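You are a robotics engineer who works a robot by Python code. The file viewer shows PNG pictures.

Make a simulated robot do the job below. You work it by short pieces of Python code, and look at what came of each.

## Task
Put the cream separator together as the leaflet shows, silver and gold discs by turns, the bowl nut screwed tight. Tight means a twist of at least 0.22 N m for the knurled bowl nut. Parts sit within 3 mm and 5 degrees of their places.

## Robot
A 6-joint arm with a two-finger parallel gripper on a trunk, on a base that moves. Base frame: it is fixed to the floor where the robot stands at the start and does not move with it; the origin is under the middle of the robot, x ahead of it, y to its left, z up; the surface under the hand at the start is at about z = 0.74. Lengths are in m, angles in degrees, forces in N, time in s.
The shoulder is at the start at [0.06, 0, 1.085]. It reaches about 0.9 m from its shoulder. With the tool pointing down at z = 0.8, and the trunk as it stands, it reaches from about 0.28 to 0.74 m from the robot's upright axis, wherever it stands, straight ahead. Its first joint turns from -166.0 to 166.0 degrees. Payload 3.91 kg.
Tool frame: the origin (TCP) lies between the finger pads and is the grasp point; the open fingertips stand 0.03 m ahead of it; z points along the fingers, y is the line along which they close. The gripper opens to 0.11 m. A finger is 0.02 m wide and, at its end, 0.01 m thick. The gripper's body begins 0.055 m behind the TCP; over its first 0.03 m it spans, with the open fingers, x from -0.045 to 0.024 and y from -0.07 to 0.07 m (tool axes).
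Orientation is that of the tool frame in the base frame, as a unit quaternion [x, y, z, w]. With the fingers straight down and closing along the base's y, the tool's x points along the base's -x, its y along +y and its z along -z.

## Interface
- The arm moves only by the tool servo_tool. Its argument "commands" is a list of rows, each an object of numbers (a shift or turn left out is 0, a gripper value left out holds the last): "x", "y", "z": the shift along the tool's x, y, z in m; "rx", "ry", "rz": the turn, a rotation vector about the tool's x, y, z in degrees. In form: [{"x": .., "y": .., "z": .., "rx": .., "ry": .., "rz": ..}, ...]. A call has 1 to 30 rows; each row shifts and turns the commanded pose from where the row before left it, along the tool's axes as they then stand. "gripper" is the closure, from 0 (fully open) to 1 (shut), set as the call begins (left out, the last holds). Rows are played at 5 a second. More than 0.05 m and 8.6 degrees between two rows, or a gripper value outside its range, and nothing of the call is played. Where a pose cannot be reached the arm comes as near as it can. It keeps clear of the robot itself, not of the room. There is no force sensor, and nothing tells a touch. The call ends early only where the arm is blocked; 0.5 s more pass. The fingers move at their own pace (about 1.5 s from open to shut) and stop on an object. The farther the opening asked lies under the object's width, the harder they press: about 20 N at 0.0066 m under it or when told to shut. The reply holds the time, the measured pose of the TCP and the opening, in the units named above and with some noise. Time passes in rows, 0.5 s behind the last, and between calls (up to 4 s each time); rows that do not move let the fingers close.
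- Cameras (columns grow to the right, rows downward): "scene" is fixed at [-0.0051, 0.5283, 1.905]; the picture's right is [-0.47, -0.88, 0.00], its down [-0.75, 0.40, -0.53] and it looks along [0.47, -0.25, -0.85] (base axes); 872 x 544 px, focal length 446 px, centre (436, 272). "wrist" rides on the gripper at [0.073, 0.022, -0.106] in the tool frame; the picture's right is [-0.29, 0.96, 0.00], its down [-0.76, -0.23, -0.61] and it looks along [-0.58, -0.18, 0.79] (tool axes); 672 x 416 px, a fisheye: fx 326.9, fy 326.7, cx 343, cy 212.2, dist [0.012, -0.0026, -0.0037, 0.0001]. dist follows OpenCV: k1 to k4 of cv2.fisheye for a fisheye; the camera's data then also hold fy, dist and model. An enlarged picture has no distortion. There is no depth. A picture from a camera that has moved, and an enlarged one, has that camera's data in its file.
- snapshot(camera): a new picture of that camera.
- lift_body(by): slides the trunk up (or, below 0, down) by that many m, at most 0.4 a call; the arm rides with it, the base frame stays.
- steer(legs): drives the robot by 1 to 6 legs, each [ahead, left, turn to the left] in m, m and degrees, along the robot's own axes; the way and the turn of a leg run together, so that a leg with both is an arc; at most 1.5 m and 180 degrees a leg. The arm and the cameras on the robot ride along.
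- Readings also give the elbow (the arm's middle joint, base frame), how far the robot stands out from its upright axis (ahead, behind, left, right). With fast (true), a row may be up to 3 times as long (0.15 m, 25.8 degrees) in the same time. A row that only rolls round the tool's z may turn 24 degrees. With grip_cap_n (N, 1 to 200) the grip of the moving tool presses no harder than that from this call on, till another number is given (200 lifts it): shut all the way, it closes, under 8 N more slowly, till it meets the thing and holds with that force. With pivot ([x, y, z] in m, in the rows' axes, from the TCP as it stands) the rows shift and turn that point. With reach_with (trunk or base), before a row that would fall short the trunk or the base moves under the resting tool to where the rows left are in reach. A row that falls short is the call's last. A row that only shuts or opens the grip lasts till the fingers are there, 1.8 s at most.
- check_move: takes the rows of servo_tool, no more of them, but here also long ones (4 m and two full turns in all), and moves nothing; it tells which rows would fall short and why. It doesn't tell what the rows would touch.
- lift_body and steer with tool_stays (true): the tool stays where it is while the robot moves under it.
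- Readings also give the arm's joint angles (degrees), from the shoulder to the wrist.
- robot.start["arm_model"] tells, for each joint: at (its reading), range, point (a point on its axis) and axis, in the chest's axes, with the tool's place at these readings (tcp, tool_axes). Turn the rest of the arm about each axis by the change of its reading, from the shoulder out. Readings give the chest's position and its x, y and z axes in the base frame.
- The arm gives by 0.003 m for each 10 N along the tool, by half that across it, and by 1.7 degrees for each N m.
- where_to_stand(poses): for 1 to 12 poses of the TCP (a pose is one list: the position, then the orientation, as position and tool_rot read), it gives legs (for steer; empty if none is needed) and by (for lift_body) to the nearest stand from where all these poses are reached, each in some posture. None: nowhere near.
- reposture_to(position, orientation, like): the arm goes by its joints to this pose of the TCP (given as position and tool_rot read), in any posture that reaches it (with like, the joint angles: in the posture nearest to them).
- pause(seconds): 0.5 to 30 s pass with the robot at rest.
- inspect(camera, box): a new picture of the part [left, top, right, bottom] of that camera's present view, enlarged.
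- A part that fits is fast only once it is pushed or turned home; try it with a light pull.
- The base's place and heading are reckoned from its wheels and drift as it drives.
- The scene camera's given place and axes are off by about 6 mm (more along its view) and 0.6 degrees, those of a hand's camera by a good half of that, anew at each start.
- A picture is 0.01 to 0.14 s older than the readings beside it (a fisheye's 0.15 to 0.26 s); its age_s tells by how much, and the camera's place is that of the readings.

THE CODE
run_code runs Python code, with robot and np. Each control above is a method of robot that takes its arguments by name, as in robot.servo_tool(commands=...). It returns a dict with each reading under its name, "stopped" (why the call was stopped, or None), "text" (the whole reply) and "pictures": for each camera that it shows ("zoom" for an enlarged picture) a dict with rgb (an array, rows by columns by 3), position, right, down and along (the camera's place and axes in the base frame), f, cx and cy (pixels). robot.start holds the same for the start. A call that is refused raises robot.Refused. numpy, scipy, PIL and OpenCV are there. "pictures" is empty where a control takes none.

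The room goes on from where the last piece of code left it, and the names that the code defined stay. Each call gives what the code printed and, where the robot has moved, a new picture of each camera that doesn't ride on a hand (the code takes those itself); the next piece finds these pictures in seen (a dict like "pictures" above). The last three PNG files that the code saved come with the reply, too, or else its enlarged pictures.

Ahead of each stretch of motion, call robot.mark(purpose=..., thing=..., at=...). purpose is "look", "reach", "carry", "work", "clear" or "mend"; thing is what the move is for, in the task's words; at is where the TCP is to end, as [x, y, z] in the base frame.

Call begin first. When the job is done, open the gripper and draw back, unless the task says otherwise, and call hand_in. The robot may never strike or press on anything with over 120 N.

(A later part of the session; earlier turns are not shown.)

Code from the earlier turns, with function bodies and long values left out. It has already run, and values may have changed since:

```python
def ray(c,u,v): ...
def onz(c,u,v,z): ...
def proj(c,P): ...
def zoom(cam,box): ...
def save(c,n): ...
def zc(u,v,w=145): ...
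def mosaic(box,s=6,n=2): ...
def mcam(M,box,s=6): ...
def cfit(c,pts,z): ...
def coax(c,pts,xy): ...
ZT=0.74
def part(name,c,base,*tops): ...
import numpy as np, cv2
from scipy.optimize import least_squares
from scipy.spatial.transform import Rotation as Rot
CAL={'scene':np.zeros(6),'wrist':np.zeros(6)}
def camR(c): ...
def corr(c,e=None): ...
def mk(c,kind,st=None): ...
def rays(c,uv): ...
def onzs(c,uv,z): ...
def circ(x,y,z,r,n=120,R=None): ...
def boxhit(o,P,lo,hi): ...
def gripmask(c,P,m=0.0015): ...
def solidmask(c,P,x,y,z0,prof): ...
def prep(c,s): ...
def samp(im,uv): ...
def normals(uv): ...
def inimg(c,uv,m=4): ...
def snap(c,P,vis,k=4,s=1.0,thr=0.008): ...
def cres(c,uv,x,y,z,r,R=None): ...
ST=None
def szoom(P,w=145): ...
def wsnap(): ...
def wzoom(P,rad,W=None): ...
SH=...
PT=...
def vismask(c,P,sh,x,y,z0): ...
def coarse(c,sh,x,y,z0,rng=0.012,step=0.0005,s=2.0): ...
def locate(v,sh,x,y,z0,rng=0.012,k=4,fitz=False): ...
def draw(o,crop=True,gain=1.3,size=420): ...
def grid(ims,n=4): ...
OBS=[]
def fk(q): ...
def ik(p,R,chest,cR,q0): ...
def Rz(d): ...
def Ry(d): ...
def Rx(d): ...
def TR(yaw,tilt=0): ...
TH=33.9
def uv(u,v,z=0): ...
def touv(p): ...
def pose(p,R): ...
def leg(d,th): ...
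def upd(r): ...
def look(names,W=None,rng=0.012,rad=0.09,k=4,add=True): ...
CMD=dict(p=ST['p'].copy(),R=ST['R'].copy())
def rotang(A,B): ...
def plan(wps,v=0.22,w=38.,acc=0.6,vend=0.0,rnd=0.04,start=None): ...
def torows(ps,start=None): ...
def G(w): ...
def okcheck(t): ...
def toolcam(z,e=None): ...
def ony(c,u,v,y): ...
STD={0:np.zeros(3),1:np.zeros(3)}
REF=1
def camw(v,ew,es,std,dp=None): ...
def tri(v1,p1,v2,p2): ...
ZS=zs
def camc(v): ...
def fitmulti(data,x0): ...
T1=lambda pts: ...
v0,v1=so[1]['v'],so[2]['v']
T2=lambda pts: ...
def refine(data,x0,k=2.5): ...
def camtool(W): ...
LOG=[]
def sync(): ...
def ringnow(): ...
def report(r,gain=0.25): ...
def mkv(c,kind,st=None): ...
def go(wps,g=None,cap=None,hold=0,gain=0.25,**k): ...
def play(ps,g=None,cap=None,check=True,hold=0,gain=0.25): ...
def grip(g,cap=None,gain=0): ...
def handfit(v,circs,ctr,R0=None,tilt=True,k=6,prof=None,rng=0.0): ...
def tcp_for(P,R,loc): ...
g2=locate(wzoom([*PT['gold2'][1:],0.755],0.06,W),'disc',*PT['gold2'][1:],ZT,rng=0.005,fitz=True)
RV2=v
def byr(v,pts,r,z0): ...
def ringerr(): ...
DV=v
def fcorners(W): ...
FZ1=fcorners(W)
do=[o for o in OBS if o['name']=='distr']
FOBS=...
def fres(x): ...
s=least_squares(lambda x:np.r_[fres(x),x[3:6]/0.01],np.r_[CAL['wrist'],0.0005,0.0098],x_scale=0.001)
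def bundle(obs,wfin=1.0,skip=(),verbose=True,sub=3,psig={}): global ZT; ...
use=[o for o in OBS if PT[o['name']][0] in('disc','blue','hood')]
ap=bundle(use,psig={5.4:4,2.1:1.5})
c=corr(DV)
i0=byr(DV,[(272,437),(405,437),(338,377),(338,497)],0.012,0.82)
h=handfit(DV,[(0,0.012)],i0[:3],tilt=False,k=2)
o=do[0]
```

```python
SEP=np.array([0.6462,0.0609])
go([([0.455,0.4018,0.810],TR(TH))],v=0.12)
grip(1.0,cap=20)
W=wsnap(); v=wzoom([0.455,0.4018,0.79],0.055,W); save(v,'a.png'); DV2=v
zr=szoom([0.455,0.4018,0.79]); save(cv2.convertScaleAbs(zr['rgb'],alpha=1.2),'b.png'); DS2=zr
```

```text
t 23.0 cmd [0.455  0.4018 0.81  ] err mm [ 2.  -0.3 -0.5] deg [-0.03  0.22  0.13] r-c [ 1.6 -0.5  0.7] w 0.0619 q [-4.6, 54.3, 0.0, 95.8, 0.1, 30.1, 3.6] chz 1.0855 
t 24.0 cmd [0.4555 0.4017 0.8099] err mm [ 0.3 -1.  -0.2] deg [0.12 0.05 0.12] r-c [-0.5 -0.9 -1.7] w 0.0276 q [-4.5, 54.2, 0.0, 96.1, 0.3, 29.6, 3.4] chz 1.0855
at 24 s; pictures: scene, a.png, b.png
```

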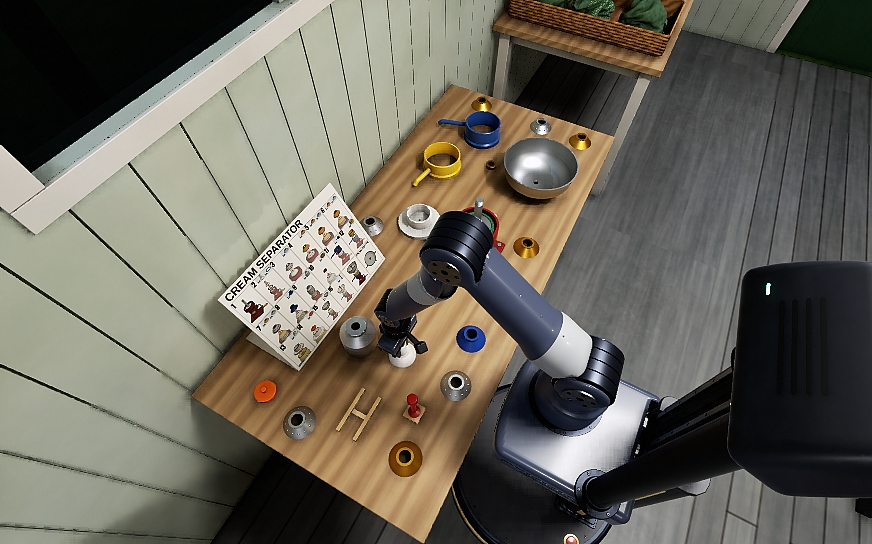

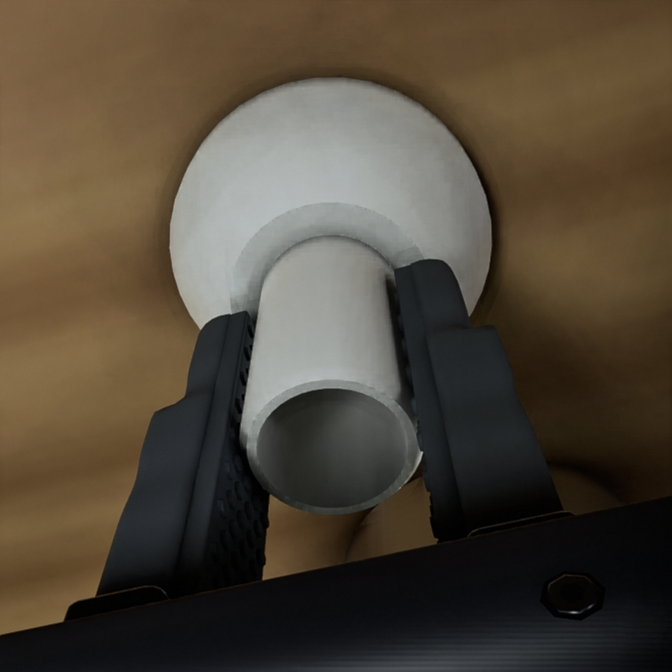

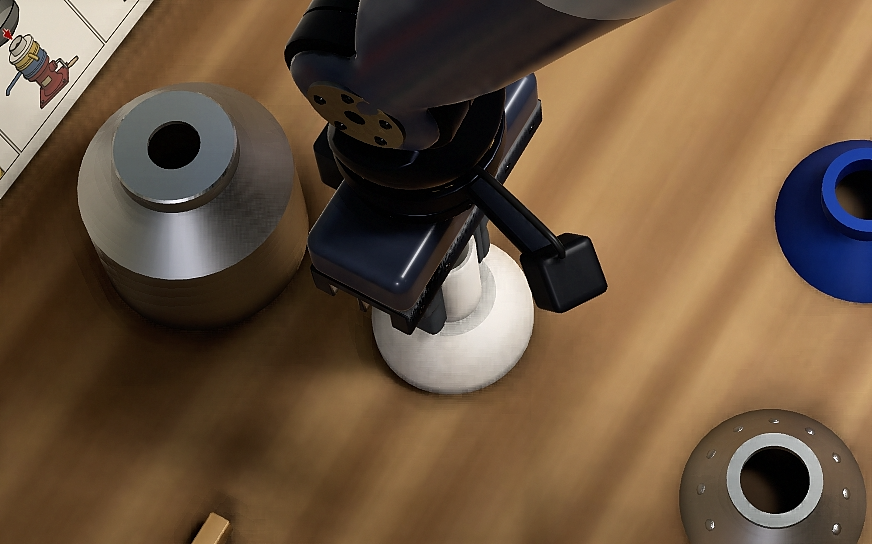

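```python
i1=byr(DV2,[(258,445),(409,450),(332,388),(335,510)],0.0117,0.818)
for r_ in(0.0115,0.01175,0.012):
    print(r_); handfit(DV,[(0,r_)],byr(DV,[(272,437),(405,437),(338,377),(338,497)],r_,0.82)[:3],tilt=False,k=2); h=handfit(DV2,[(0,r_)],byr(DV2,[(258,445),(409,450),(332,388),(335,510)],r_,0.818)[:3],tilt=False,k=2)
c=corr(DV2)
for z in(0.741,0.745,0.748): 
    q=cfit(c,[(170,235),(493,235),(198,327),(468,315)],z); print(q,(q[:3]-ST['p'])@ST['R']*1e3)
```

```text
0.0115
  centre [0.4538 0.4014 0.8207] tool mm [-0.72  0.45 42.18] tilt [-0. -0.] med 0.01 162
  centre [0.4531 0.4004 0.8216] tool mm [  2.71   0.26 -11.74] tilt [-0. -0.] med 0.01 134
0.01175
  centre [0.4553 0.4019 0.8175] tool mm [-2.29  0.02 45.36] tilt [-0. -0.] med 0.01 162
  centre [0.4546 0.4009 0.8196] tool mm [ 1.22 -0.17 -9.74] tilt [-0. -0.] med 0.01 134
0.012
  centre [0.4569 0.4024 0.8143] tool mm [-3.86 -0.4  48.53] tilt [-0. -0.] med 0.01 162
  centre [0.4561 0.4014 0.8176] tool mm [-0.29 -0.6  -7.72] tilt [-0. -0.] med 0.0 132
[0.4564 0.4016 0.741  0.0384] [-0.7054 -0.6431 68.8664]
[0.4547 0.4011 0.745  0.0375] [ 0.9651 -0.1654 64.868 ]
[0.4535 0.4007 0.748  0.0368] [ 2.2179  0.193  61.8692]
at 24 s; pictures: none, as the robot has not moved
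```

```python
dloc=np.array([0.0014,-0.0001,0.070]); RS=TR(0)
a=tcp_for([*SEP,1.002+0.012],RS,dloc)
robot.mark(purpose='carry',thing='distributor',at=tcp_for([*SEP,0.8955],RS,dloc).tolist())
p0=CMD['p']; dr=(p0-a)*[1,1,0]; dr/=np.linalg.norm(dr)
go([(p0+[0,0,0.14],None,0.1),(a+0.1*dr+[0,0,0.025],RS,0.1),(a+[0,0,0.022],None,0.03),(a,None)],hold=2)
W=wsnap(); save(W,'w.png')
v=wzoom([*SEP,0.93],0.085,W); save(v,'a.png')
zr=szoom([*SEP,0.98]); save(cv2.convertScaleAbs(zr['rgb'],alpha=1.3),'b.png')
```

```text
t 28.7 cmd [0.6476 0.061  1.084 ] err mm [ 1.5 -0.4  1.6] deg [ 0.2  -0.06  0.19] r-c [-1.6  0.5 -1.1] w 0.0276 q [42.2, 39.0, 0.0, 62.4, 0.1, 78.7, -9.2] chz 1.0855
at 29 s; pictures: scene, w.png, a.png, b.png
```

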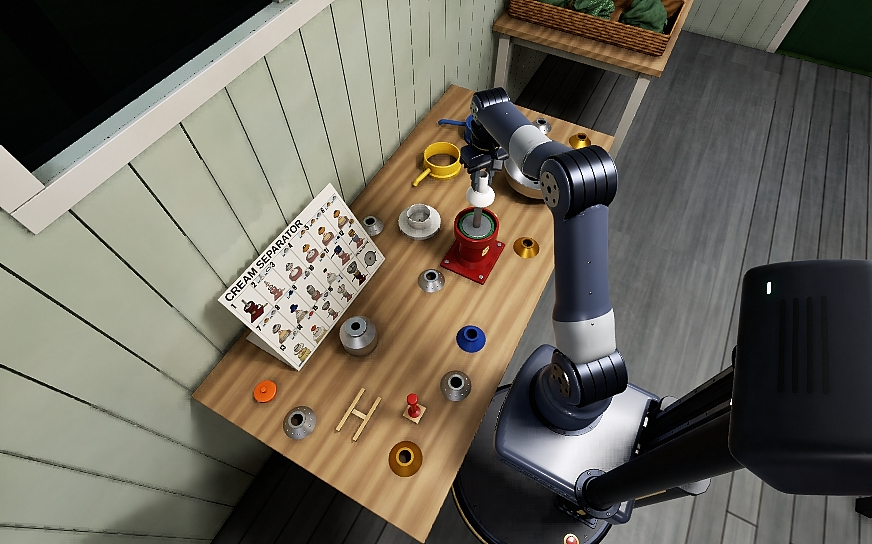

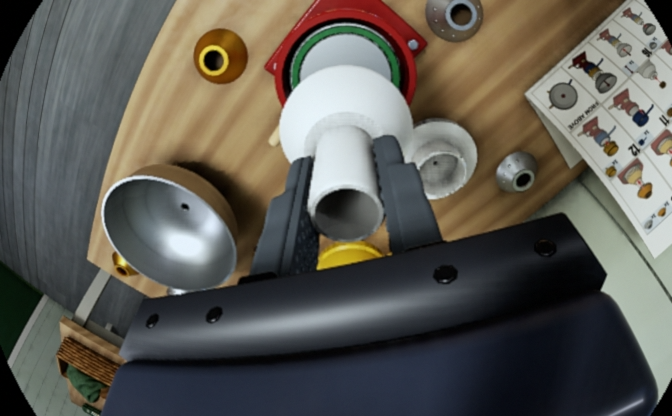

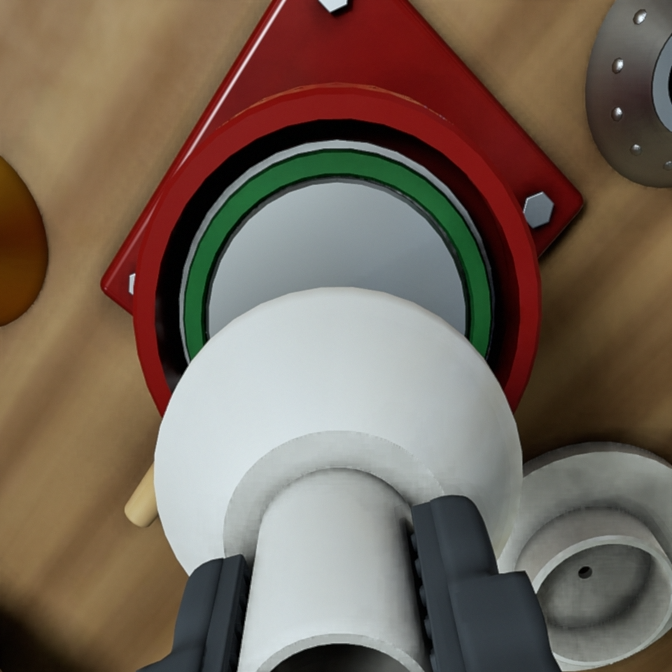

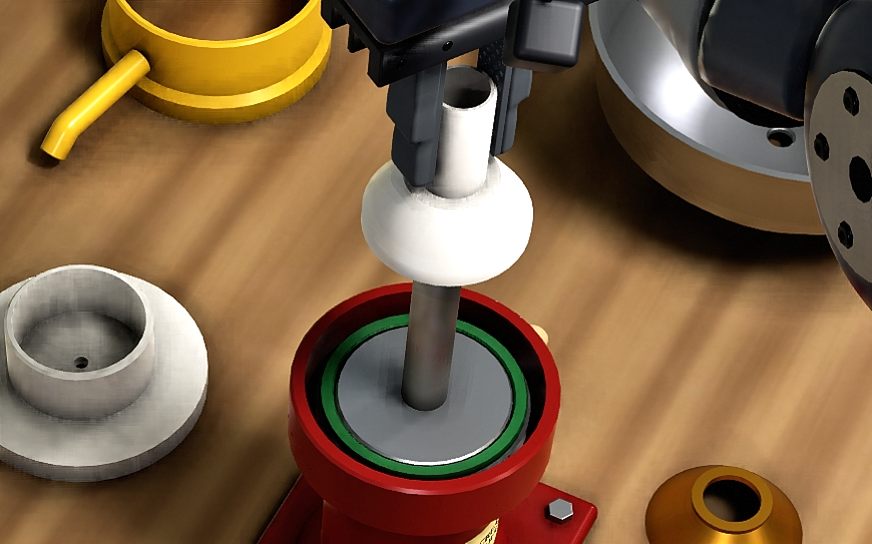

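```python
SH['sep']=dict(c=[[0.1625,0.0567],[0.1555,0.0408]],prof=[(0,0.012),(0.262,0.012)])
def sepfit(v,held=None,circs=((0.1625,0.0567),),fitz=False,rng=0.004,k=4):
    """held: (x,y,z0,prof) of a thing that hides part of it"""
    c=corr(v); x,y=SEP; z0=ZT
    def vis(P):
        m=gripmask(c,P)&solidmask(c,P,x,y,ZT,SH['sep']['prof'])
        if held is not None: m&=solidmask(c,P,*held)
        return m
    im=prep(c,1.5); D=np.arange(-rng,rng+1e-9,0.0004); Gd=np.stack(np.meshgrid(D,D,indexing='ij'),-1).reshape(-1,2); sc=np.zeros(len(Gd))
    for z,r in circs:
        P=circ(x,y,z0+z,r,120); U=proj(c,P); m=vis(P)&inimg(c,U); n=normals(U)[m][None]*1.5
        U=proj(c,P[m][None]+np.c_[Gd,0*Gd[:,0]][:,None]); sc+=np.linalg.norm(samp(im,U+n)-samp(im,U-n),axis=2).sum(1)
    x,y=SEP+Gd[sc.argmax()]
    for kk in(k,2.5):
        E=[snap(c,circ(x,y,z0+z,r,180),vis(circ(x,y,z0+z,r,180)),kk) for z,r in circs]
        s=least_squares(lambda p:np.concatenate([cres(c,e,p[0],p[1],(p[2] if fitz else ZT)+z,r) for e,(z,r) in zip(E,circs) if len(e)]),[x,y,z0][:2+fitz],loss='cauchy',f_scale=0.7,x_scale=0.001)
        x,y=s.x[:2]; z0=s.x[2] if fitz else ZT
    print('  sep',v['kind'],np.round([x,y,z0],4),'med',np.median(abs(s.fun)).round(2),len(s.fun))
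    return dict(x=x,y=y,z=z0,E=E,v=v,sh=dict(c=circs))
hb=ST['p']+ST['R']@dloc; hp=[(0,0.039),(0.008,0.039),(0.028,0.022),(0.08,0.016)]
o1=sepfit(v,(*hb,hp)); o1b=sepfit(v,(*hb,hp),fitz=True); o2=sepfit(zr,(*hb,hp))
v2=wzoom(ST['p']+[0,0,-0.02],0.055,W)
h=handfit(v2,[(0,0.0117)],ST['p']+ST['R']@[0.0014,0,-0.010],tilt=False,k=2)
q=cfit(corr(v),[(155,470),(522,480),(190,570),(510,535)],hb[2]+0.005); print('base top, wrist',q,(q[:3]-ST['p'])@ST['R']*1e3)
print('held',hb)
hs=locate(zr,dict(c=[[0.001,0.0372]],prof=[(0,0.037),(0.006,0.037),(0.028,0.021),(0.08,0.02)]),hb[0],hb[1],hb[2],rng=0.004,k=3); print('scene base',hs['x'],hs['y'],hs['med'])
save(grid([draw(o,size=500,gain=1) for o in(o1,o2,h,hs)],4),'a.png')
```

```text
sep wrist [0.6471 0.061  0.7397] med 0.49 103
  sep wrist [0.6471 0.061  0.7379] med 0.23 103
  sep scene [0.6473 0.0608 0.7397] med 0.04 164
  centre [0.6465 0.0608 1.0945] tool mm [  1.42  -0.11 -10.09] tilt [-0.  0.] med 0.24 138
base top, wrist [0.6467 0.0612 1.0194 0.0373] [ 1.3384  0.258  65.0003]
held [0.6466 0.0609 1.0144]
scene base 0.6469294660942093 0.060383738655892326 0.12636820271360902
at 29 s; pictures: a.png
```

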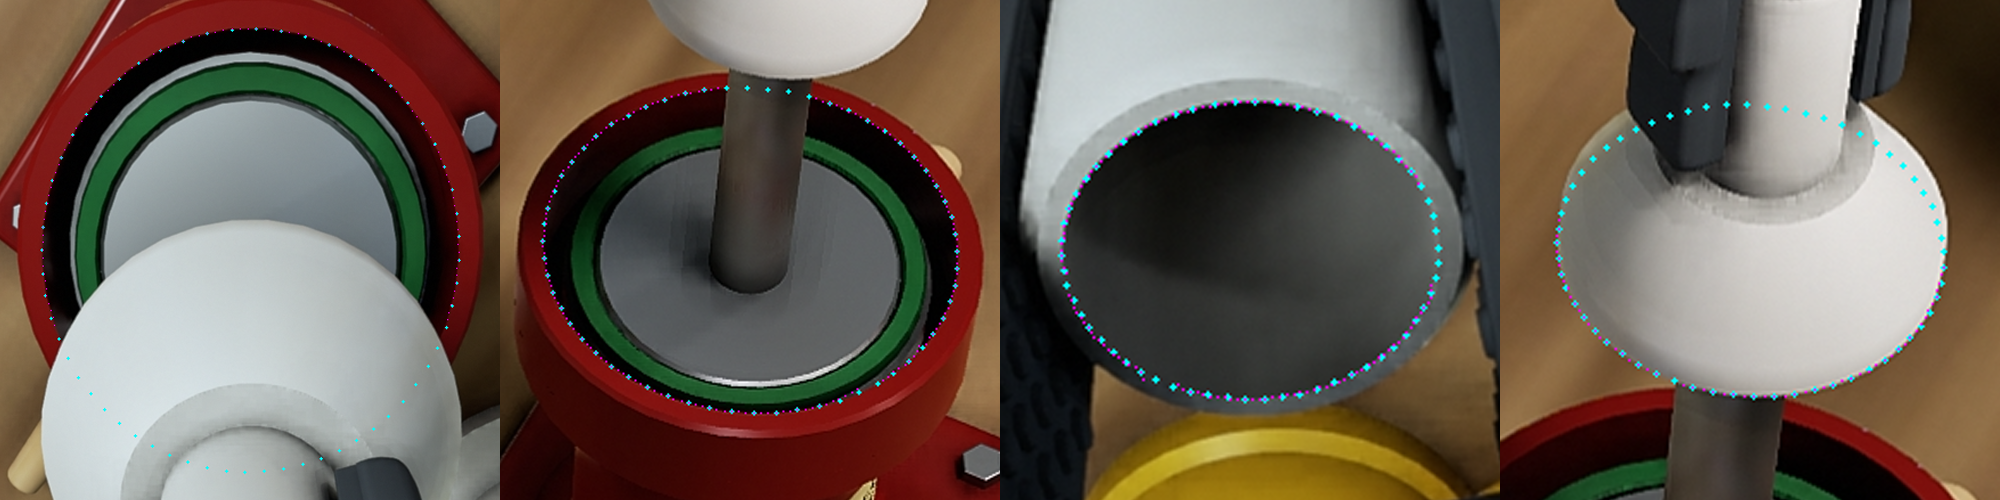

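```python
def inhand(circs,loc,tilt=False,rad=0.055,k=3,prof=None):
    P=ST['p']+ST['R']@np.array(loc); v=wzoom(P+[0,0,np.mean([c[0] for c in circs])],rad); return handfit(v,circs,P,tilt=tilt,k=k,prof=prof)
p=CMD['p']+[0.0005,0.0002,0]
go([(p+[0,0,-0.006],None,0.003),(p+[0,0,-0.03],None)],v=0.06,gain=0)
h=inhand([(0,0.0117)],[0.0014,0,-0.010])
if abs(h['loc'][2]+0.010)<0.001:
    go([([p[0],p[1],0.9665],None)],v=0.1,gain=0,hold=1)
    h=inhand([(0,0.0117)],[0.0014,0,-0.010])
    W=wsnap(); save(W,'w.png')
    zr=szoom([*SEP,0.95]); save(cv2.convertScaleAbs(zr['rgb'],alpha=1.3),'b.png')
```

```text
t 29.9 cmd [0.6485 0.0611 1.0544] err mm [1.1 0.2 1.5] deg [ 0.05 -0.19  0.18] r-c [-0.4  1.1  1.4] w 0.0276 q [42.1, 40.5, 0.0, 65.1, 0.1, 74.2, -9.2] chz 1.0855 
  centre [0.6471 0.061  1.0644] tool mm [  1.41  -0.12 -10.01] tilt [-0.  0.] med 0.2 133
t 31.4 cmd [0.6485 0.0611 0.9665] err mm [ 0.9 -0.4  1.5] deg [ 0.08 -0.13  0.18] r-c [ 0.1 -0.3 -0.5] w 0.0276 q [42.2, 46.8, 0.0, 70.8, 0.1, 62.3, -9.3] chz 1.086 
  centre [0.6476 0.0608 0.9757] tool mm [ 0.91 -0.28 -9.18] tilt [-0.  0.] med 0.17 123
at 31 s; pictures: scene, w.png, b.png
```

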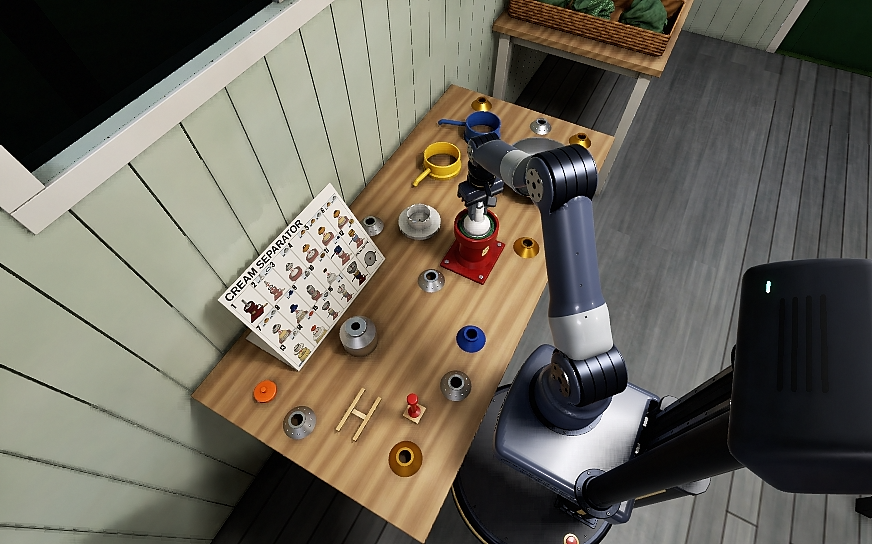

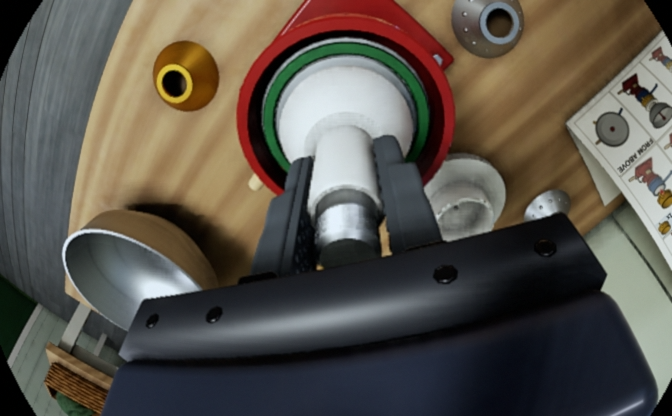

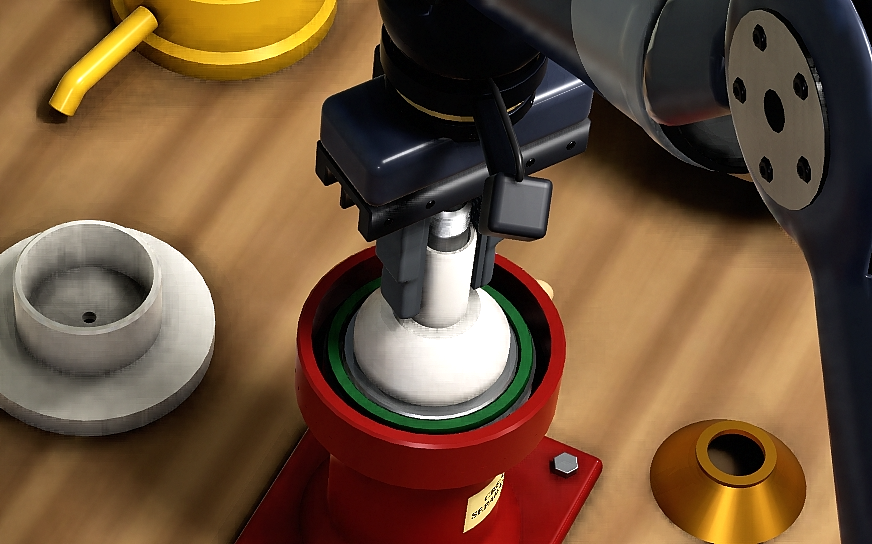

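```python
SEPS=np.array([0.6473,0.0608])
def scenez(sh,z0,rng=0.008,v=None,show=False):
    """height of a part on the spindle, from the scene camera"""
    sh=SH[sh] if isinstance(sh,str) else sh
    v=v or szoom([*SEPS,z0+0.02]); c=corr(v); im=prep(c,1.0); D=np.arange(-rng,rng,0.0002); sc=np.zeros(len(D)); vis=[]
    for z,r in sh['c']:
        P=circ(*SEPS,z0+z,r,120); m=solidmask(c,P,*SEPS,z0,sh['prof'])&solidmask(c,P,*SEPS,ZT,[(0,0.015),(0.262,0.015)]); n=normals(proj(c,P))[m][None]; U=proj(c,P[m][None]+D[:,None,None]*[0,0,1.])
        sc+=np.sqrt(np.linalg.norm(samp(im,U+n)-samp(im,U-n),axis=2)).sum(1)
    z=z0+D[sc.argmax()]; print('  scene z',round(z,4)); return dict(x=SEPS[0],y=SEPS[1],z=z,v=v,sh=sh,E=[[] for _ in sh['c']])
dsh=dict(c=[[0.001,0.0372]],prof=[(0,0.037),(0.006,0.037),(0.028,0.021),(0.08,0.02)])
scenez(dsh,0.897,0.004,zr); scenez(dict(c=[[0,0.0408]],prof=[(0.001,0.037),(0.03,0.02)]),0.895,0.003,zr)
go([(CMD['p']+[0,0,-0.003],None)],gain=0)
robot.mark(purpose='clear',thing='distributor',at=(CMD['p']+[0,0,0.09]).tolist())
grip(G(0.056))
scenez(dsh,0.896,0.004)
```

```text
scene z 0.8976
  scene z 0.8926
t 31.9 cmd [0.6485 0.0611 0.9635] err mm [ 1.3 -1.   1.9] deg [0.12 0.05 0.2 ] r-c [ 0.1  0.2 -0.1] w 0.0276 q [42.2, 47.2, 0.0, 70.7, 0.1, 62.1, -9.3] chz 1.086 
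t 32.6 cmd [0.6485 0.0611 0.9635] err mm [-0.5  0.2  0. ] deg [0.11 0.04 0.18] r-c [ 0.4 -0.8  1. ] w 0.0556 q [42.2, 47.2, 0.0, 71.0, 0.1, 61.8, -9.3] chz 1.085 
  scene z 0.898
at 33 s; pictures: scene, 212_zoom.png
```

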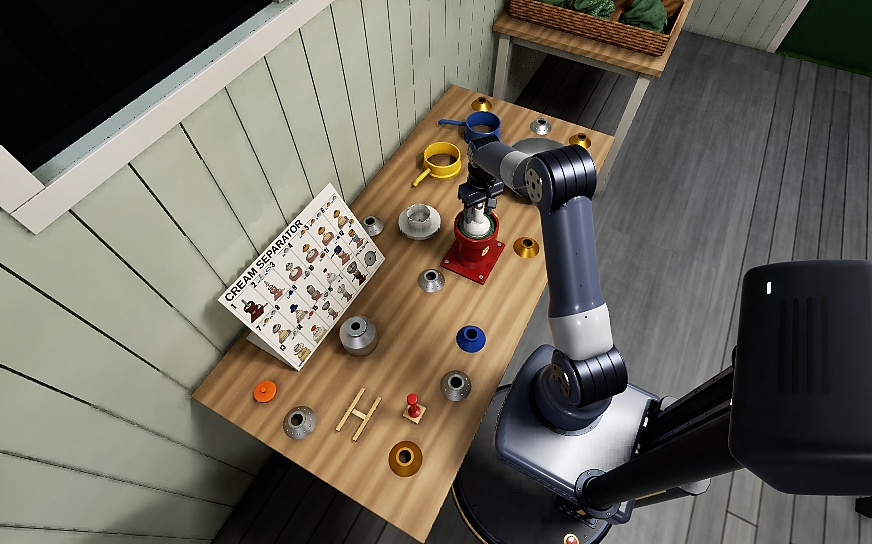

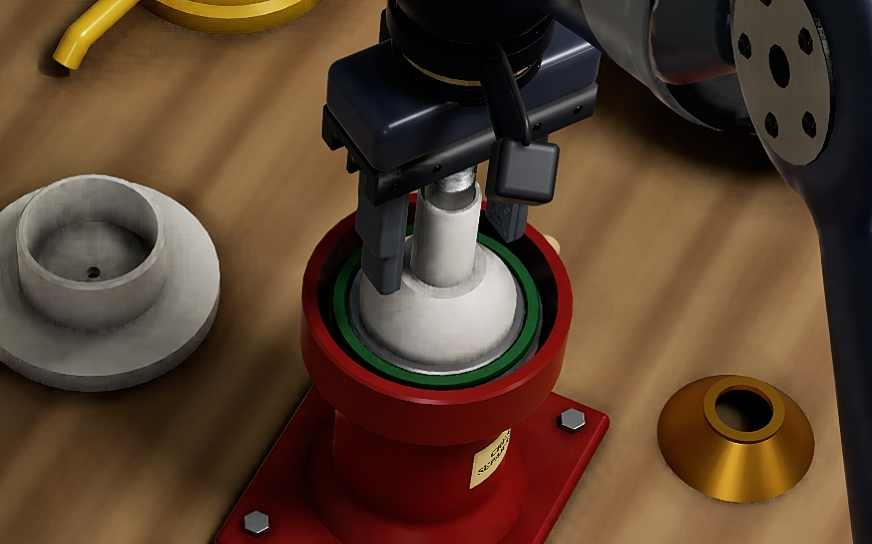

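```python
n='silverC'; dp=np.array([*PT[n][1:],0]); Rd=TR(0)
ZG=ZT+0.0235+0.030
robot.mark(purpose='reach',thing='silver disc',at=(dp+[0,0,ZG]).tolist())
p0=CMD['p']
go([([p0[0],p0[1],1.075],None,0.035),(dp+[0,0,1.06],Rd,0.07),(dp+[0,0,ZG+0.018],Rd)],hold=2)
W=wsnap(); save(W,'w.png')
h=inhand(SH['disc']['c'],ST['R'].T@(dp+[0,0,ZT]-ST['p']),k=6,prof=SH['disc']['prof'])
save(h['v'],'a.png')
zr=szoom(dp+[0,0,0.77]); save(cv2.convertScaleAbs(zr['rgb'],alpha=1.3),'b.png')
```

```text
t 36.1 cmd [0.6289 0.2183 0.8112] err mm [ 0.9  0.3 -0.2] deg [0.13 0.02 0.17] r-c [-0.1 -0.1 -0.1] w 0.0556 q [24.8, 61.5, 0.0, 76.2, 0.1, 42.3, 8.1] chz 1.085 
  centre [0.6284 0.2189 0.7401] tool mm [ 0.68  0.51 71.06] tilt [-0. -0.] med 0.31 454
at 36 s; pictures: scene, w.png, a.png, b.png
```

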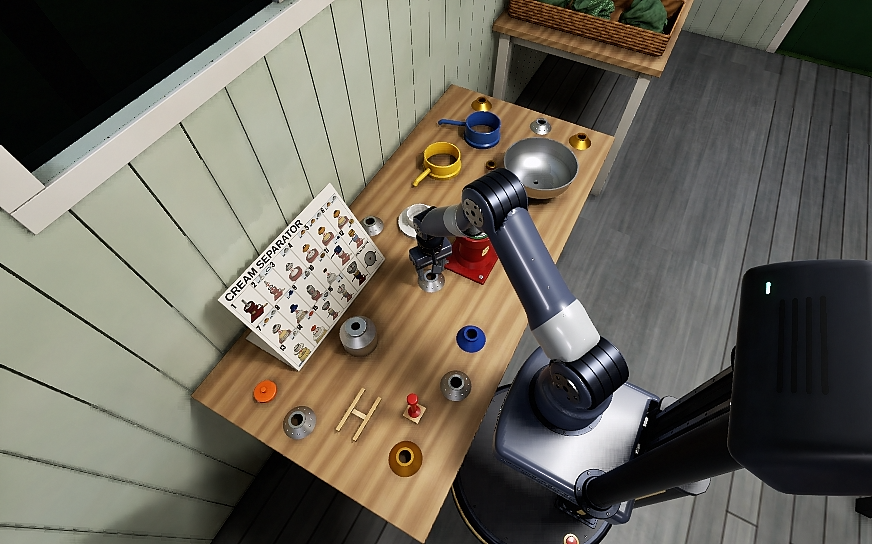

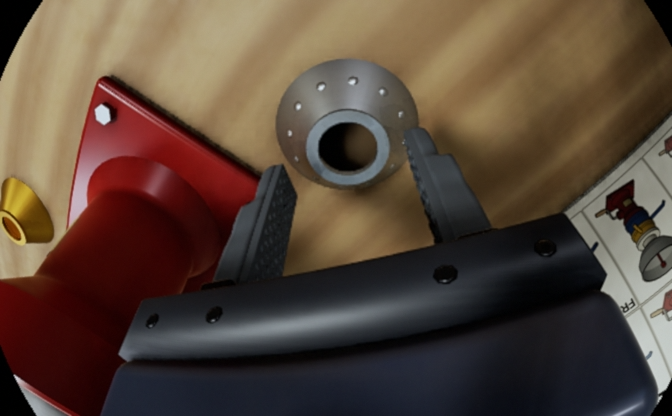

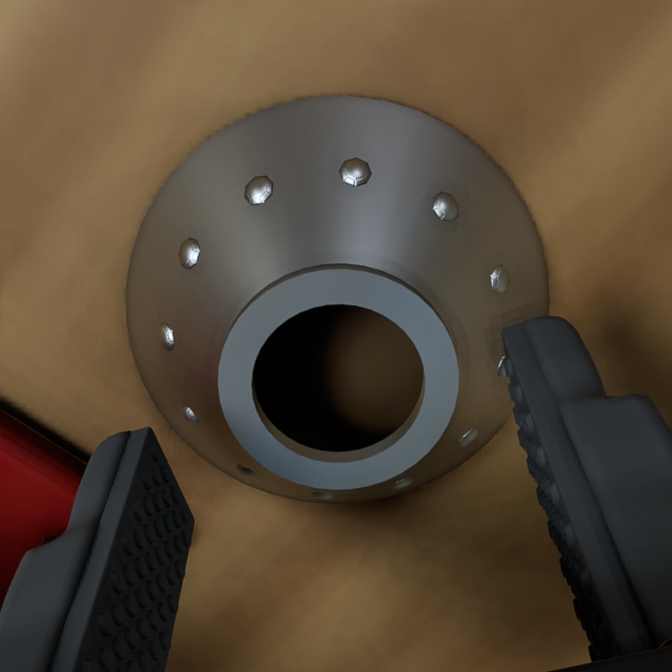

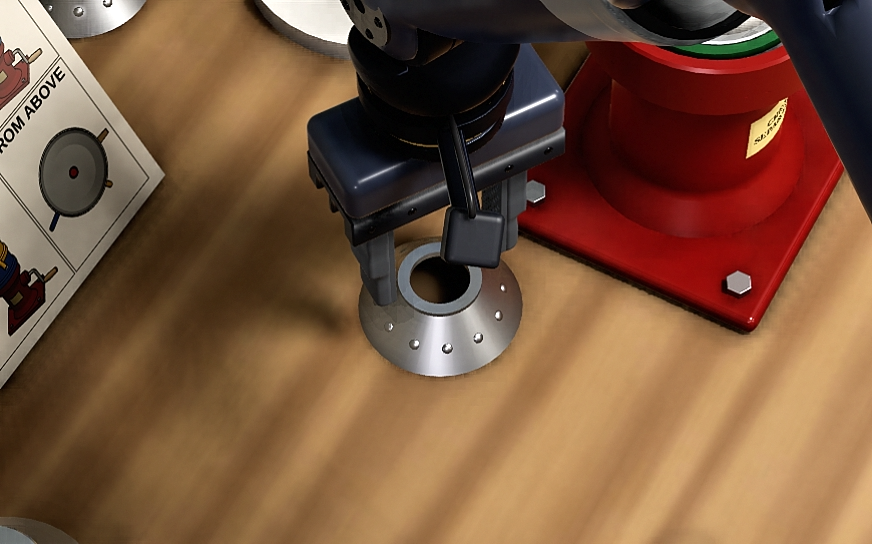

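```python
DC=SH['disc']['c'];DP=SH['disc']['prof']
want=np.array([0,0,0.054])
go([(CMD['p']+CMD['R']@(h['loc']-want),TR(0))],v=0.06,hold=1)
h=inhand(DC,want,k=5,prof=DP)
```

```text
t 37.2 cmd [0.6284 0.2189 0.7941] err mm [ 0.4 -1.5 -1.3] deg [0.08 0.02 0.24] r-c [ 1.2  0.4 -1.7] w 0.0556 q [24.7, 63.7, 0.0, 75.7, 0.1, 40.7, 8.1] chz 1.085 
  centre [0.6282 0.2182 0.7402] tool mm [ 0.33 -0.35 53.53] tilt [-0. -0.] med 0.3 426
at 37 s; pictures: scene, 226_zoom.png
```

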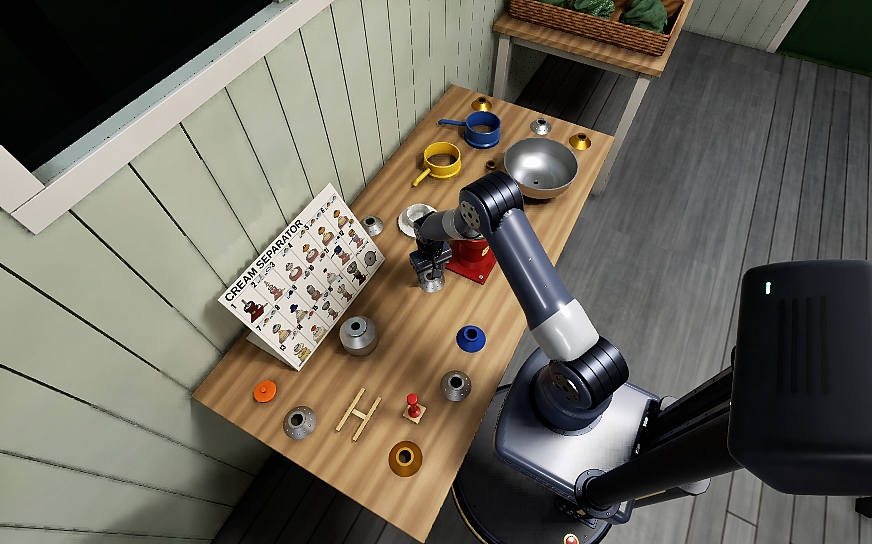

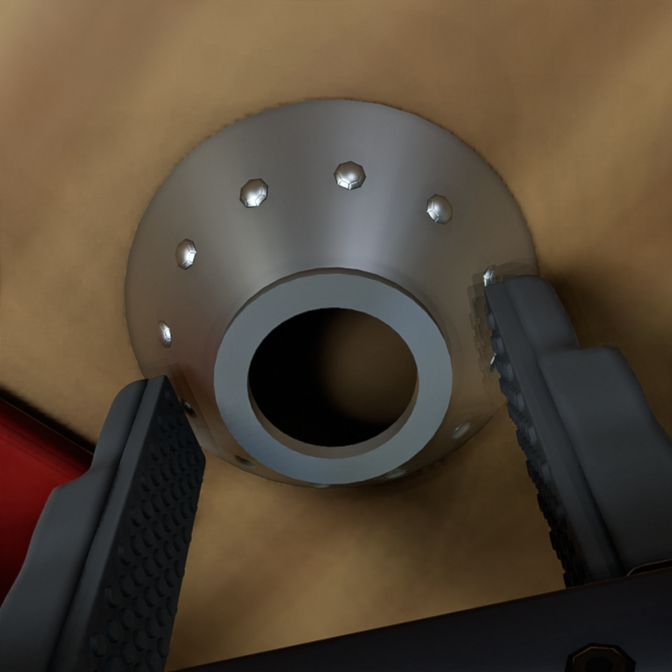

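```python
grip(1.0,cap=15)
h=inhand(DC,want,k=5,prof=DP,tilt=True); save(h['v'],'a.png')
zr=szoom(dp+[0,0,0.77]); save(cv2.convertScaleAbs(zr['rgb'],alpha=1.3),'b.png')
```

```text
t 38.4 cmd [0.6285 0.2185 0.7937] err mm [0.6 0.5 0.5] deg [-0.2  -0.26 -0.16] r-c [-0.9  0.5 -0.3] w 0.0383 q [24.6, 63.4, 0.0, 75.9, -0.3, 40.4, 8.8] chz 1.0851 
  centre [0.6306 0.2187 0.7389] tool mm [-2.07  0.14 54.88] tilt [0.12 0.25] med 0.31 358
at 38 s; pictures: scene, a.png, b.png
```

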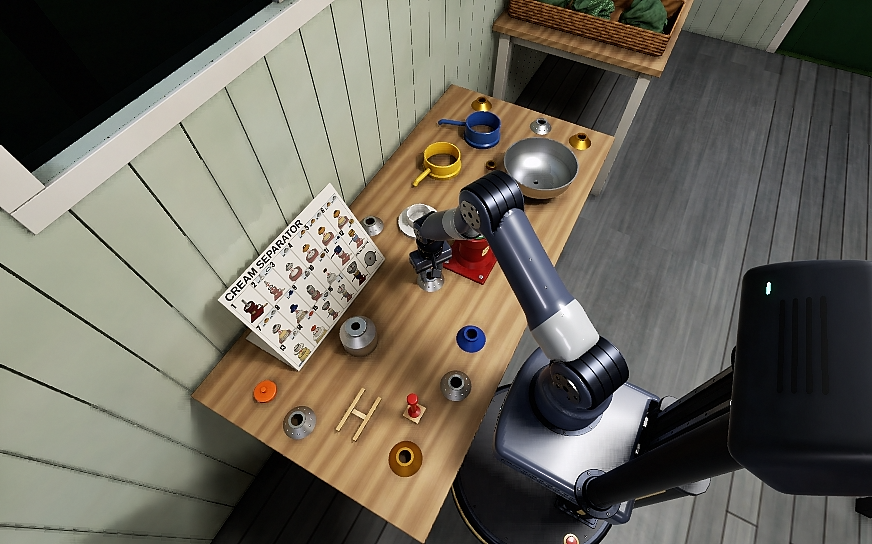

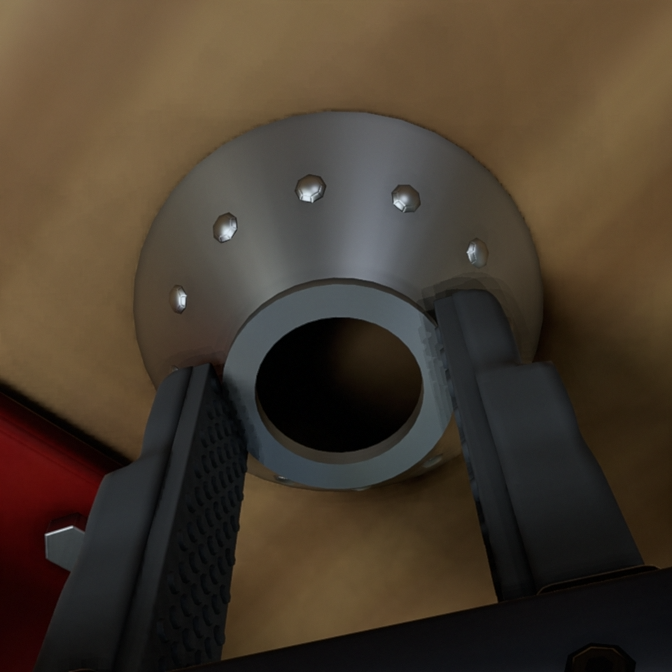

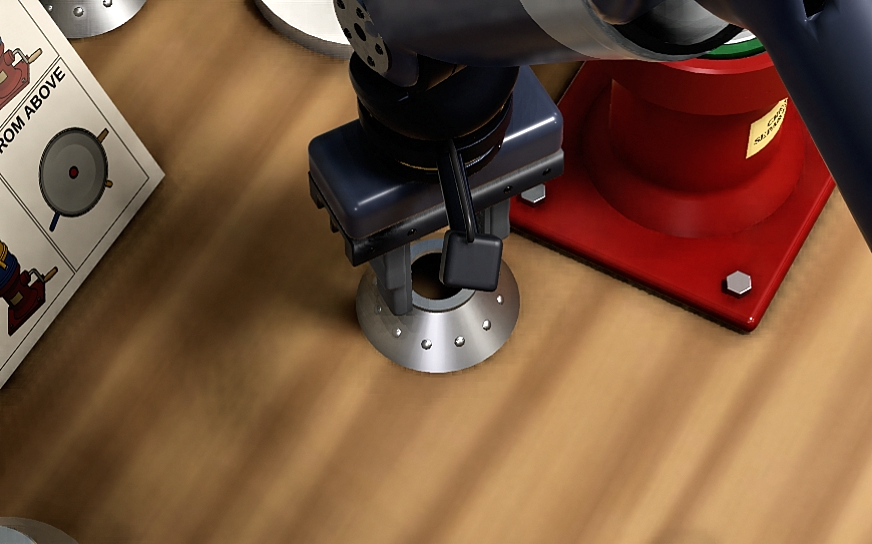

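```python
robot.mark(purpose='carry',thing='silver disc',at=[*SEP,0.955])
go([(CMD['p']+[0,0,0.015],None)],v=0.05,hold=1)
h=inhand(DC,h['loc'],k=6,prof=DP,tilt=True); save(h['v'],'a.png')
zr=szoom(dp+[0,0,0.77]); save(cv2.convertScaleAbs(zr['rgb'],alpha=1.3),'b.png')
```

```text
t 39.3 cmd [0.6285 0.2185 0.8087] err mm [-1.6 -1.4 -1.3] deg [-0.18 -0.17 -0.17] r-c [-1.7 -0.1  0.4] w 0.0383 q [24.7, 61.5, 0.0, 77.0, -0.3, 41.2, 8.7] chz 1.085 
  centre [0.6302 0.2182 0.7534] tool mm [-2.09  0.05 54.98] tilt [0.09 0.24] med 0.31 360
at 39 s; pictures: scene, a.png, b.png
```

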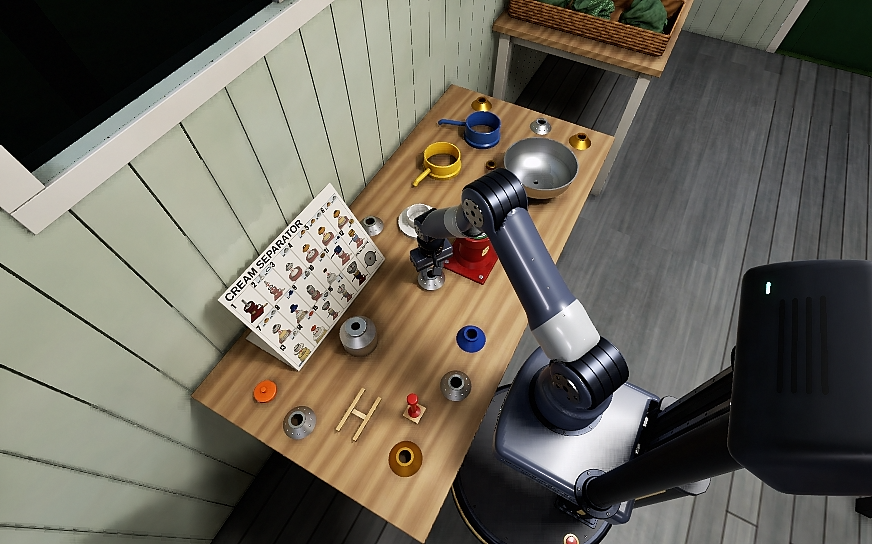

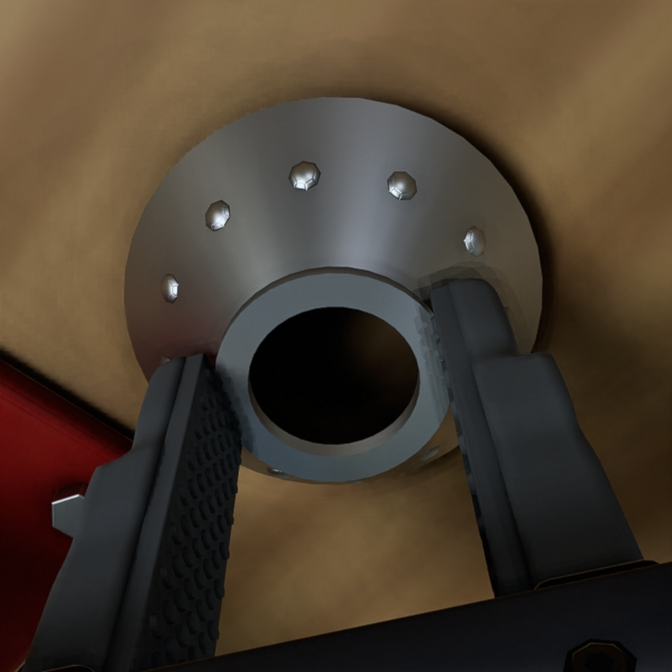

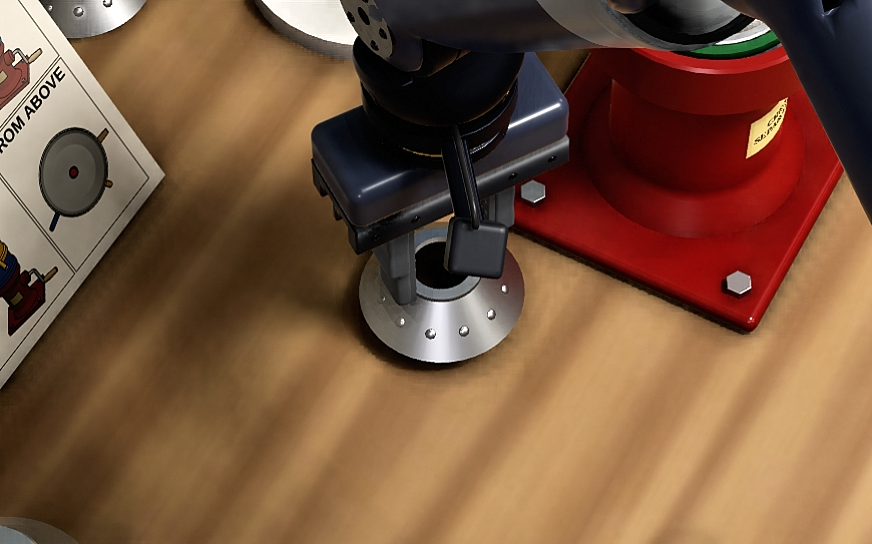

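```python
SEP=np.array([0.647,0.061]); ZTOP=1.0015
def carry_disc(loc,RS,zfoot=0.958,lift=0.10,vmax=0.2):
    p0=CMD['p']; a=tcp_for([*SEP,ZTOP+0.022],RS,loc); b=tcp_for([*SEP,zfoot],RS,loc)
    dr=(p0-a)*[1,1,0]; D=np.linalg.norm(dr); dr/=D
    if D>0.25: wp=[(p0+[0,0,lift],None,0.08),(a+0.12*dr+[0,0,0.012],RS,0.08)]
    else: wp=[([p0[0],p0[1],a[2]+0.012],RS,0.07)]
    go(wp+[(a+[0,0,0.012],None,0.032),(b,None)],v=vmax,hold=1)
def spindlefit(k=4,z=None):
    v=wzoom([*SEP,ZTOP],0.03); c=corr(v); z=z or ZTOP
    x,y=coarse(c,dict(c=[[0,0.009]],prof=[(0,0),(0.001,0)]),*SEP,z,rng=0.004,step=0.0002,s=2.0)
    return handfit(v,[(0,0.009)],[x,y,z],tilt=False,k=k)
loc=h['loc']
carry_disc(loc,TR(0))
W=wsnap(); save(W,'w.png')
sp=spindlefit(); save(draw(sp,size=500,gain=1),'c.png')
h=inhand(DC,loc,k=5,prof=DP,tilt=True); save(h['v'],'a.png')
```

```text
t 42.9 cmd [0.6449 0.0609 1.013 ] err mm [-3.3  0.1  0.2] deg [-0.02 -0.13 -0.05] r-c [-1.1  1.6 -0.6] w 0.0383 q [42.1, 42.4, 0.0, 70.0, -0.1, 67.5, -8.9] chz 1.085 
  centre [0.6504 0.0605 0.9999] tool mm [-6.34 -0.45 13.18] tilt [0. 0.] med 0.24 153
  centre [0.6463 0.061  0.9579] tool mm [-2.15  0.03 55.1 ] tilt [0.11 0.28] med 0.42 276
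at 43 s; pictures: scene, w.png, c.png, a.png
```

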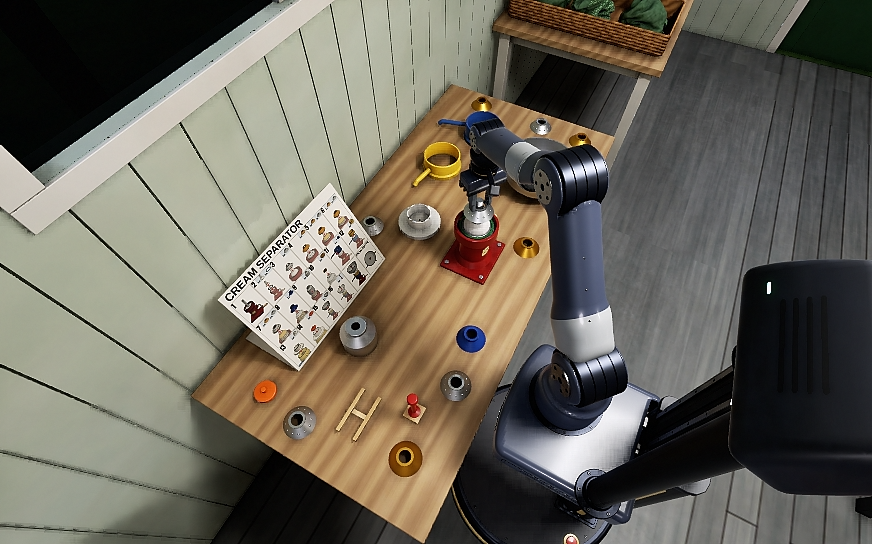

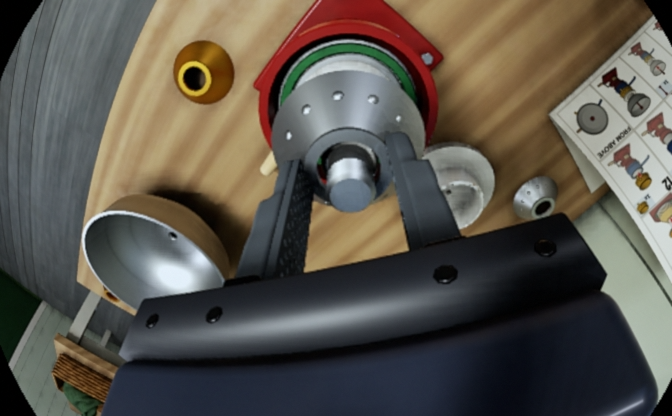

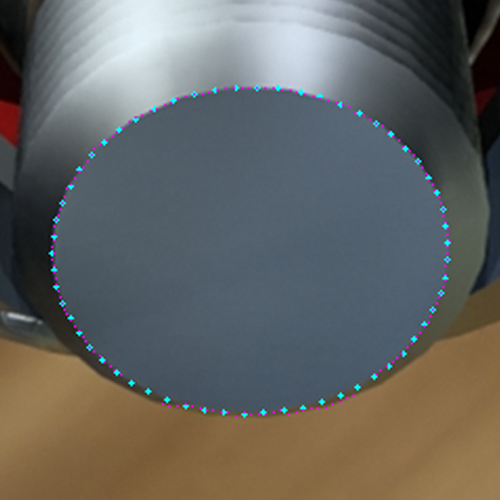

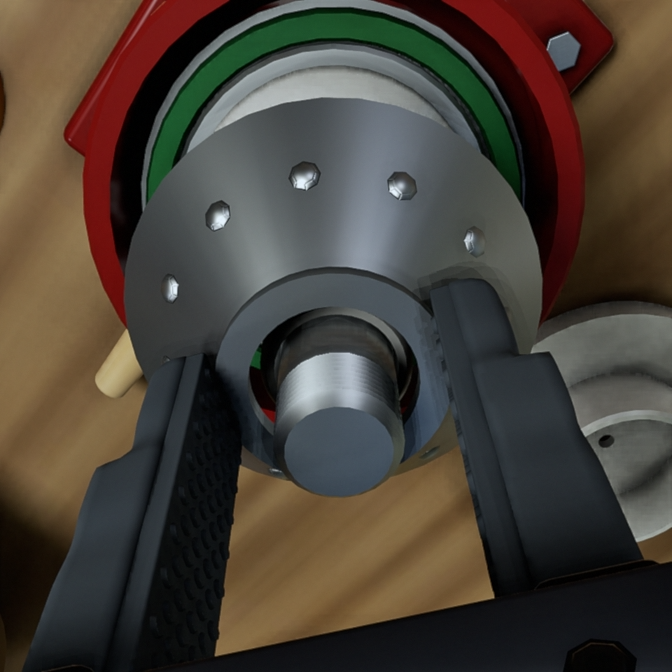

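```python
v=wzoom([*SEP,0.92],0.08); o1=sepfit(v,(*h['P'],[(0,0.043),(0.027,0.023)]),fitz=True,rng=0.006); o1=sepfit(v,(*h['P'],[(0,0.043),(0.027,0.023)]),rng=0.006)
zr=szoom([*SEP,0.97]); hs=locate(zr,dict(c=DC[:1],prof=[(0,0.0413),(0.024,0.024),(0.1,0.03)]),*h['P'][:2],0.9583,rng=0.006,k=3); print('scene',hs['x'],hs['y'],hs['med'])
for r_ in (0.0088,0.009): handfit(sp['v'],[(0,r_)],sp['P'],tilt=False,k=3)
save(grid([draw(o,size=600,gain=1) for o in(o1,hs)],2),'a.png')
for l in LOG[-9:]: print(l[0],((l[1]-l[5])*1e3).round(1),((l[3]-l[5])*1e3).round(1),np.degrees(Rot.from_matrix(l[2]@l[6].T).as_rotvec()).round(2),np.degrees(Rot.from_matrix(l[4]@l[6].T).as_rotvec()).round(2))
```

```text
sep wrist [0.6497 0.0607 0.7382] med 0.25 98
  sep wrist [0.6496 0.0607 0.7397] med 0.49 96
scene 0.6440017782681305 0.06122846659342008 0.2114258988346939
  centre [0.6487 0.061  1.0025] tool mm [-4.6   0.   10.57] tilt [0. 0.] med 0.24 152
  centre [0.6504 0.0605 0.9999] tool mm [-6.32 -0.45 13.16] tilt [0. 0.] med 0.25 152
29.9 [0.9 0.7 2.2] [ 1.3 -0.4  0.8] [ 0.07 -0.21  0.18] [ 0.03 -0.16  0.18]
31.4 [ 0.9 -0.6  1.3] [ 0.8 -0.3  1.8] [ 0.18 -0.21  0.18] [-0.01 -0.05  0.17]
31.9 [ 1.3 -0.9  1.8] [ 1.2 -1.1  1.9] [ 0.18 -0.1   0.18] [0.05 0.2  0.21]
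32.6 [-0.3 -0.2  0.5] [-0.7  0.6 -0.5] [0.18 0.02 0.18] [0.04 0.06 0.17]
36.1 [ 0.8  0.2 -0.3] [ 0.9  0.3 -0.2] [0.11 0.   0.23] [0.15 0.05 0.11]
37.2 [ 1.  -1.3 -2.2] [-0.2 -1.7 -0.4] [ 0.11 -0.    0.23] [0.05 0.03 0.25]
38.4 [0.2 0.7 0.4] [1.1 0.2 0.7] [-0.25 -0.23 -0.17] [-0.16 -0.28 -0.15]
39.3 [-2.4 -1.4 -1.1] [-0.7 -1.3 -1.5] [-0.25 -0.12 -0.17] [-0.11 -0.22 -0.16]
42.9 [-3.8  0.9 -0.1] [-2.8 -0.7  0.5] [ 0.   -0.11 -0.11] [-0.04 -0.14  0.01]
at 43 s; pictures: a.png
```

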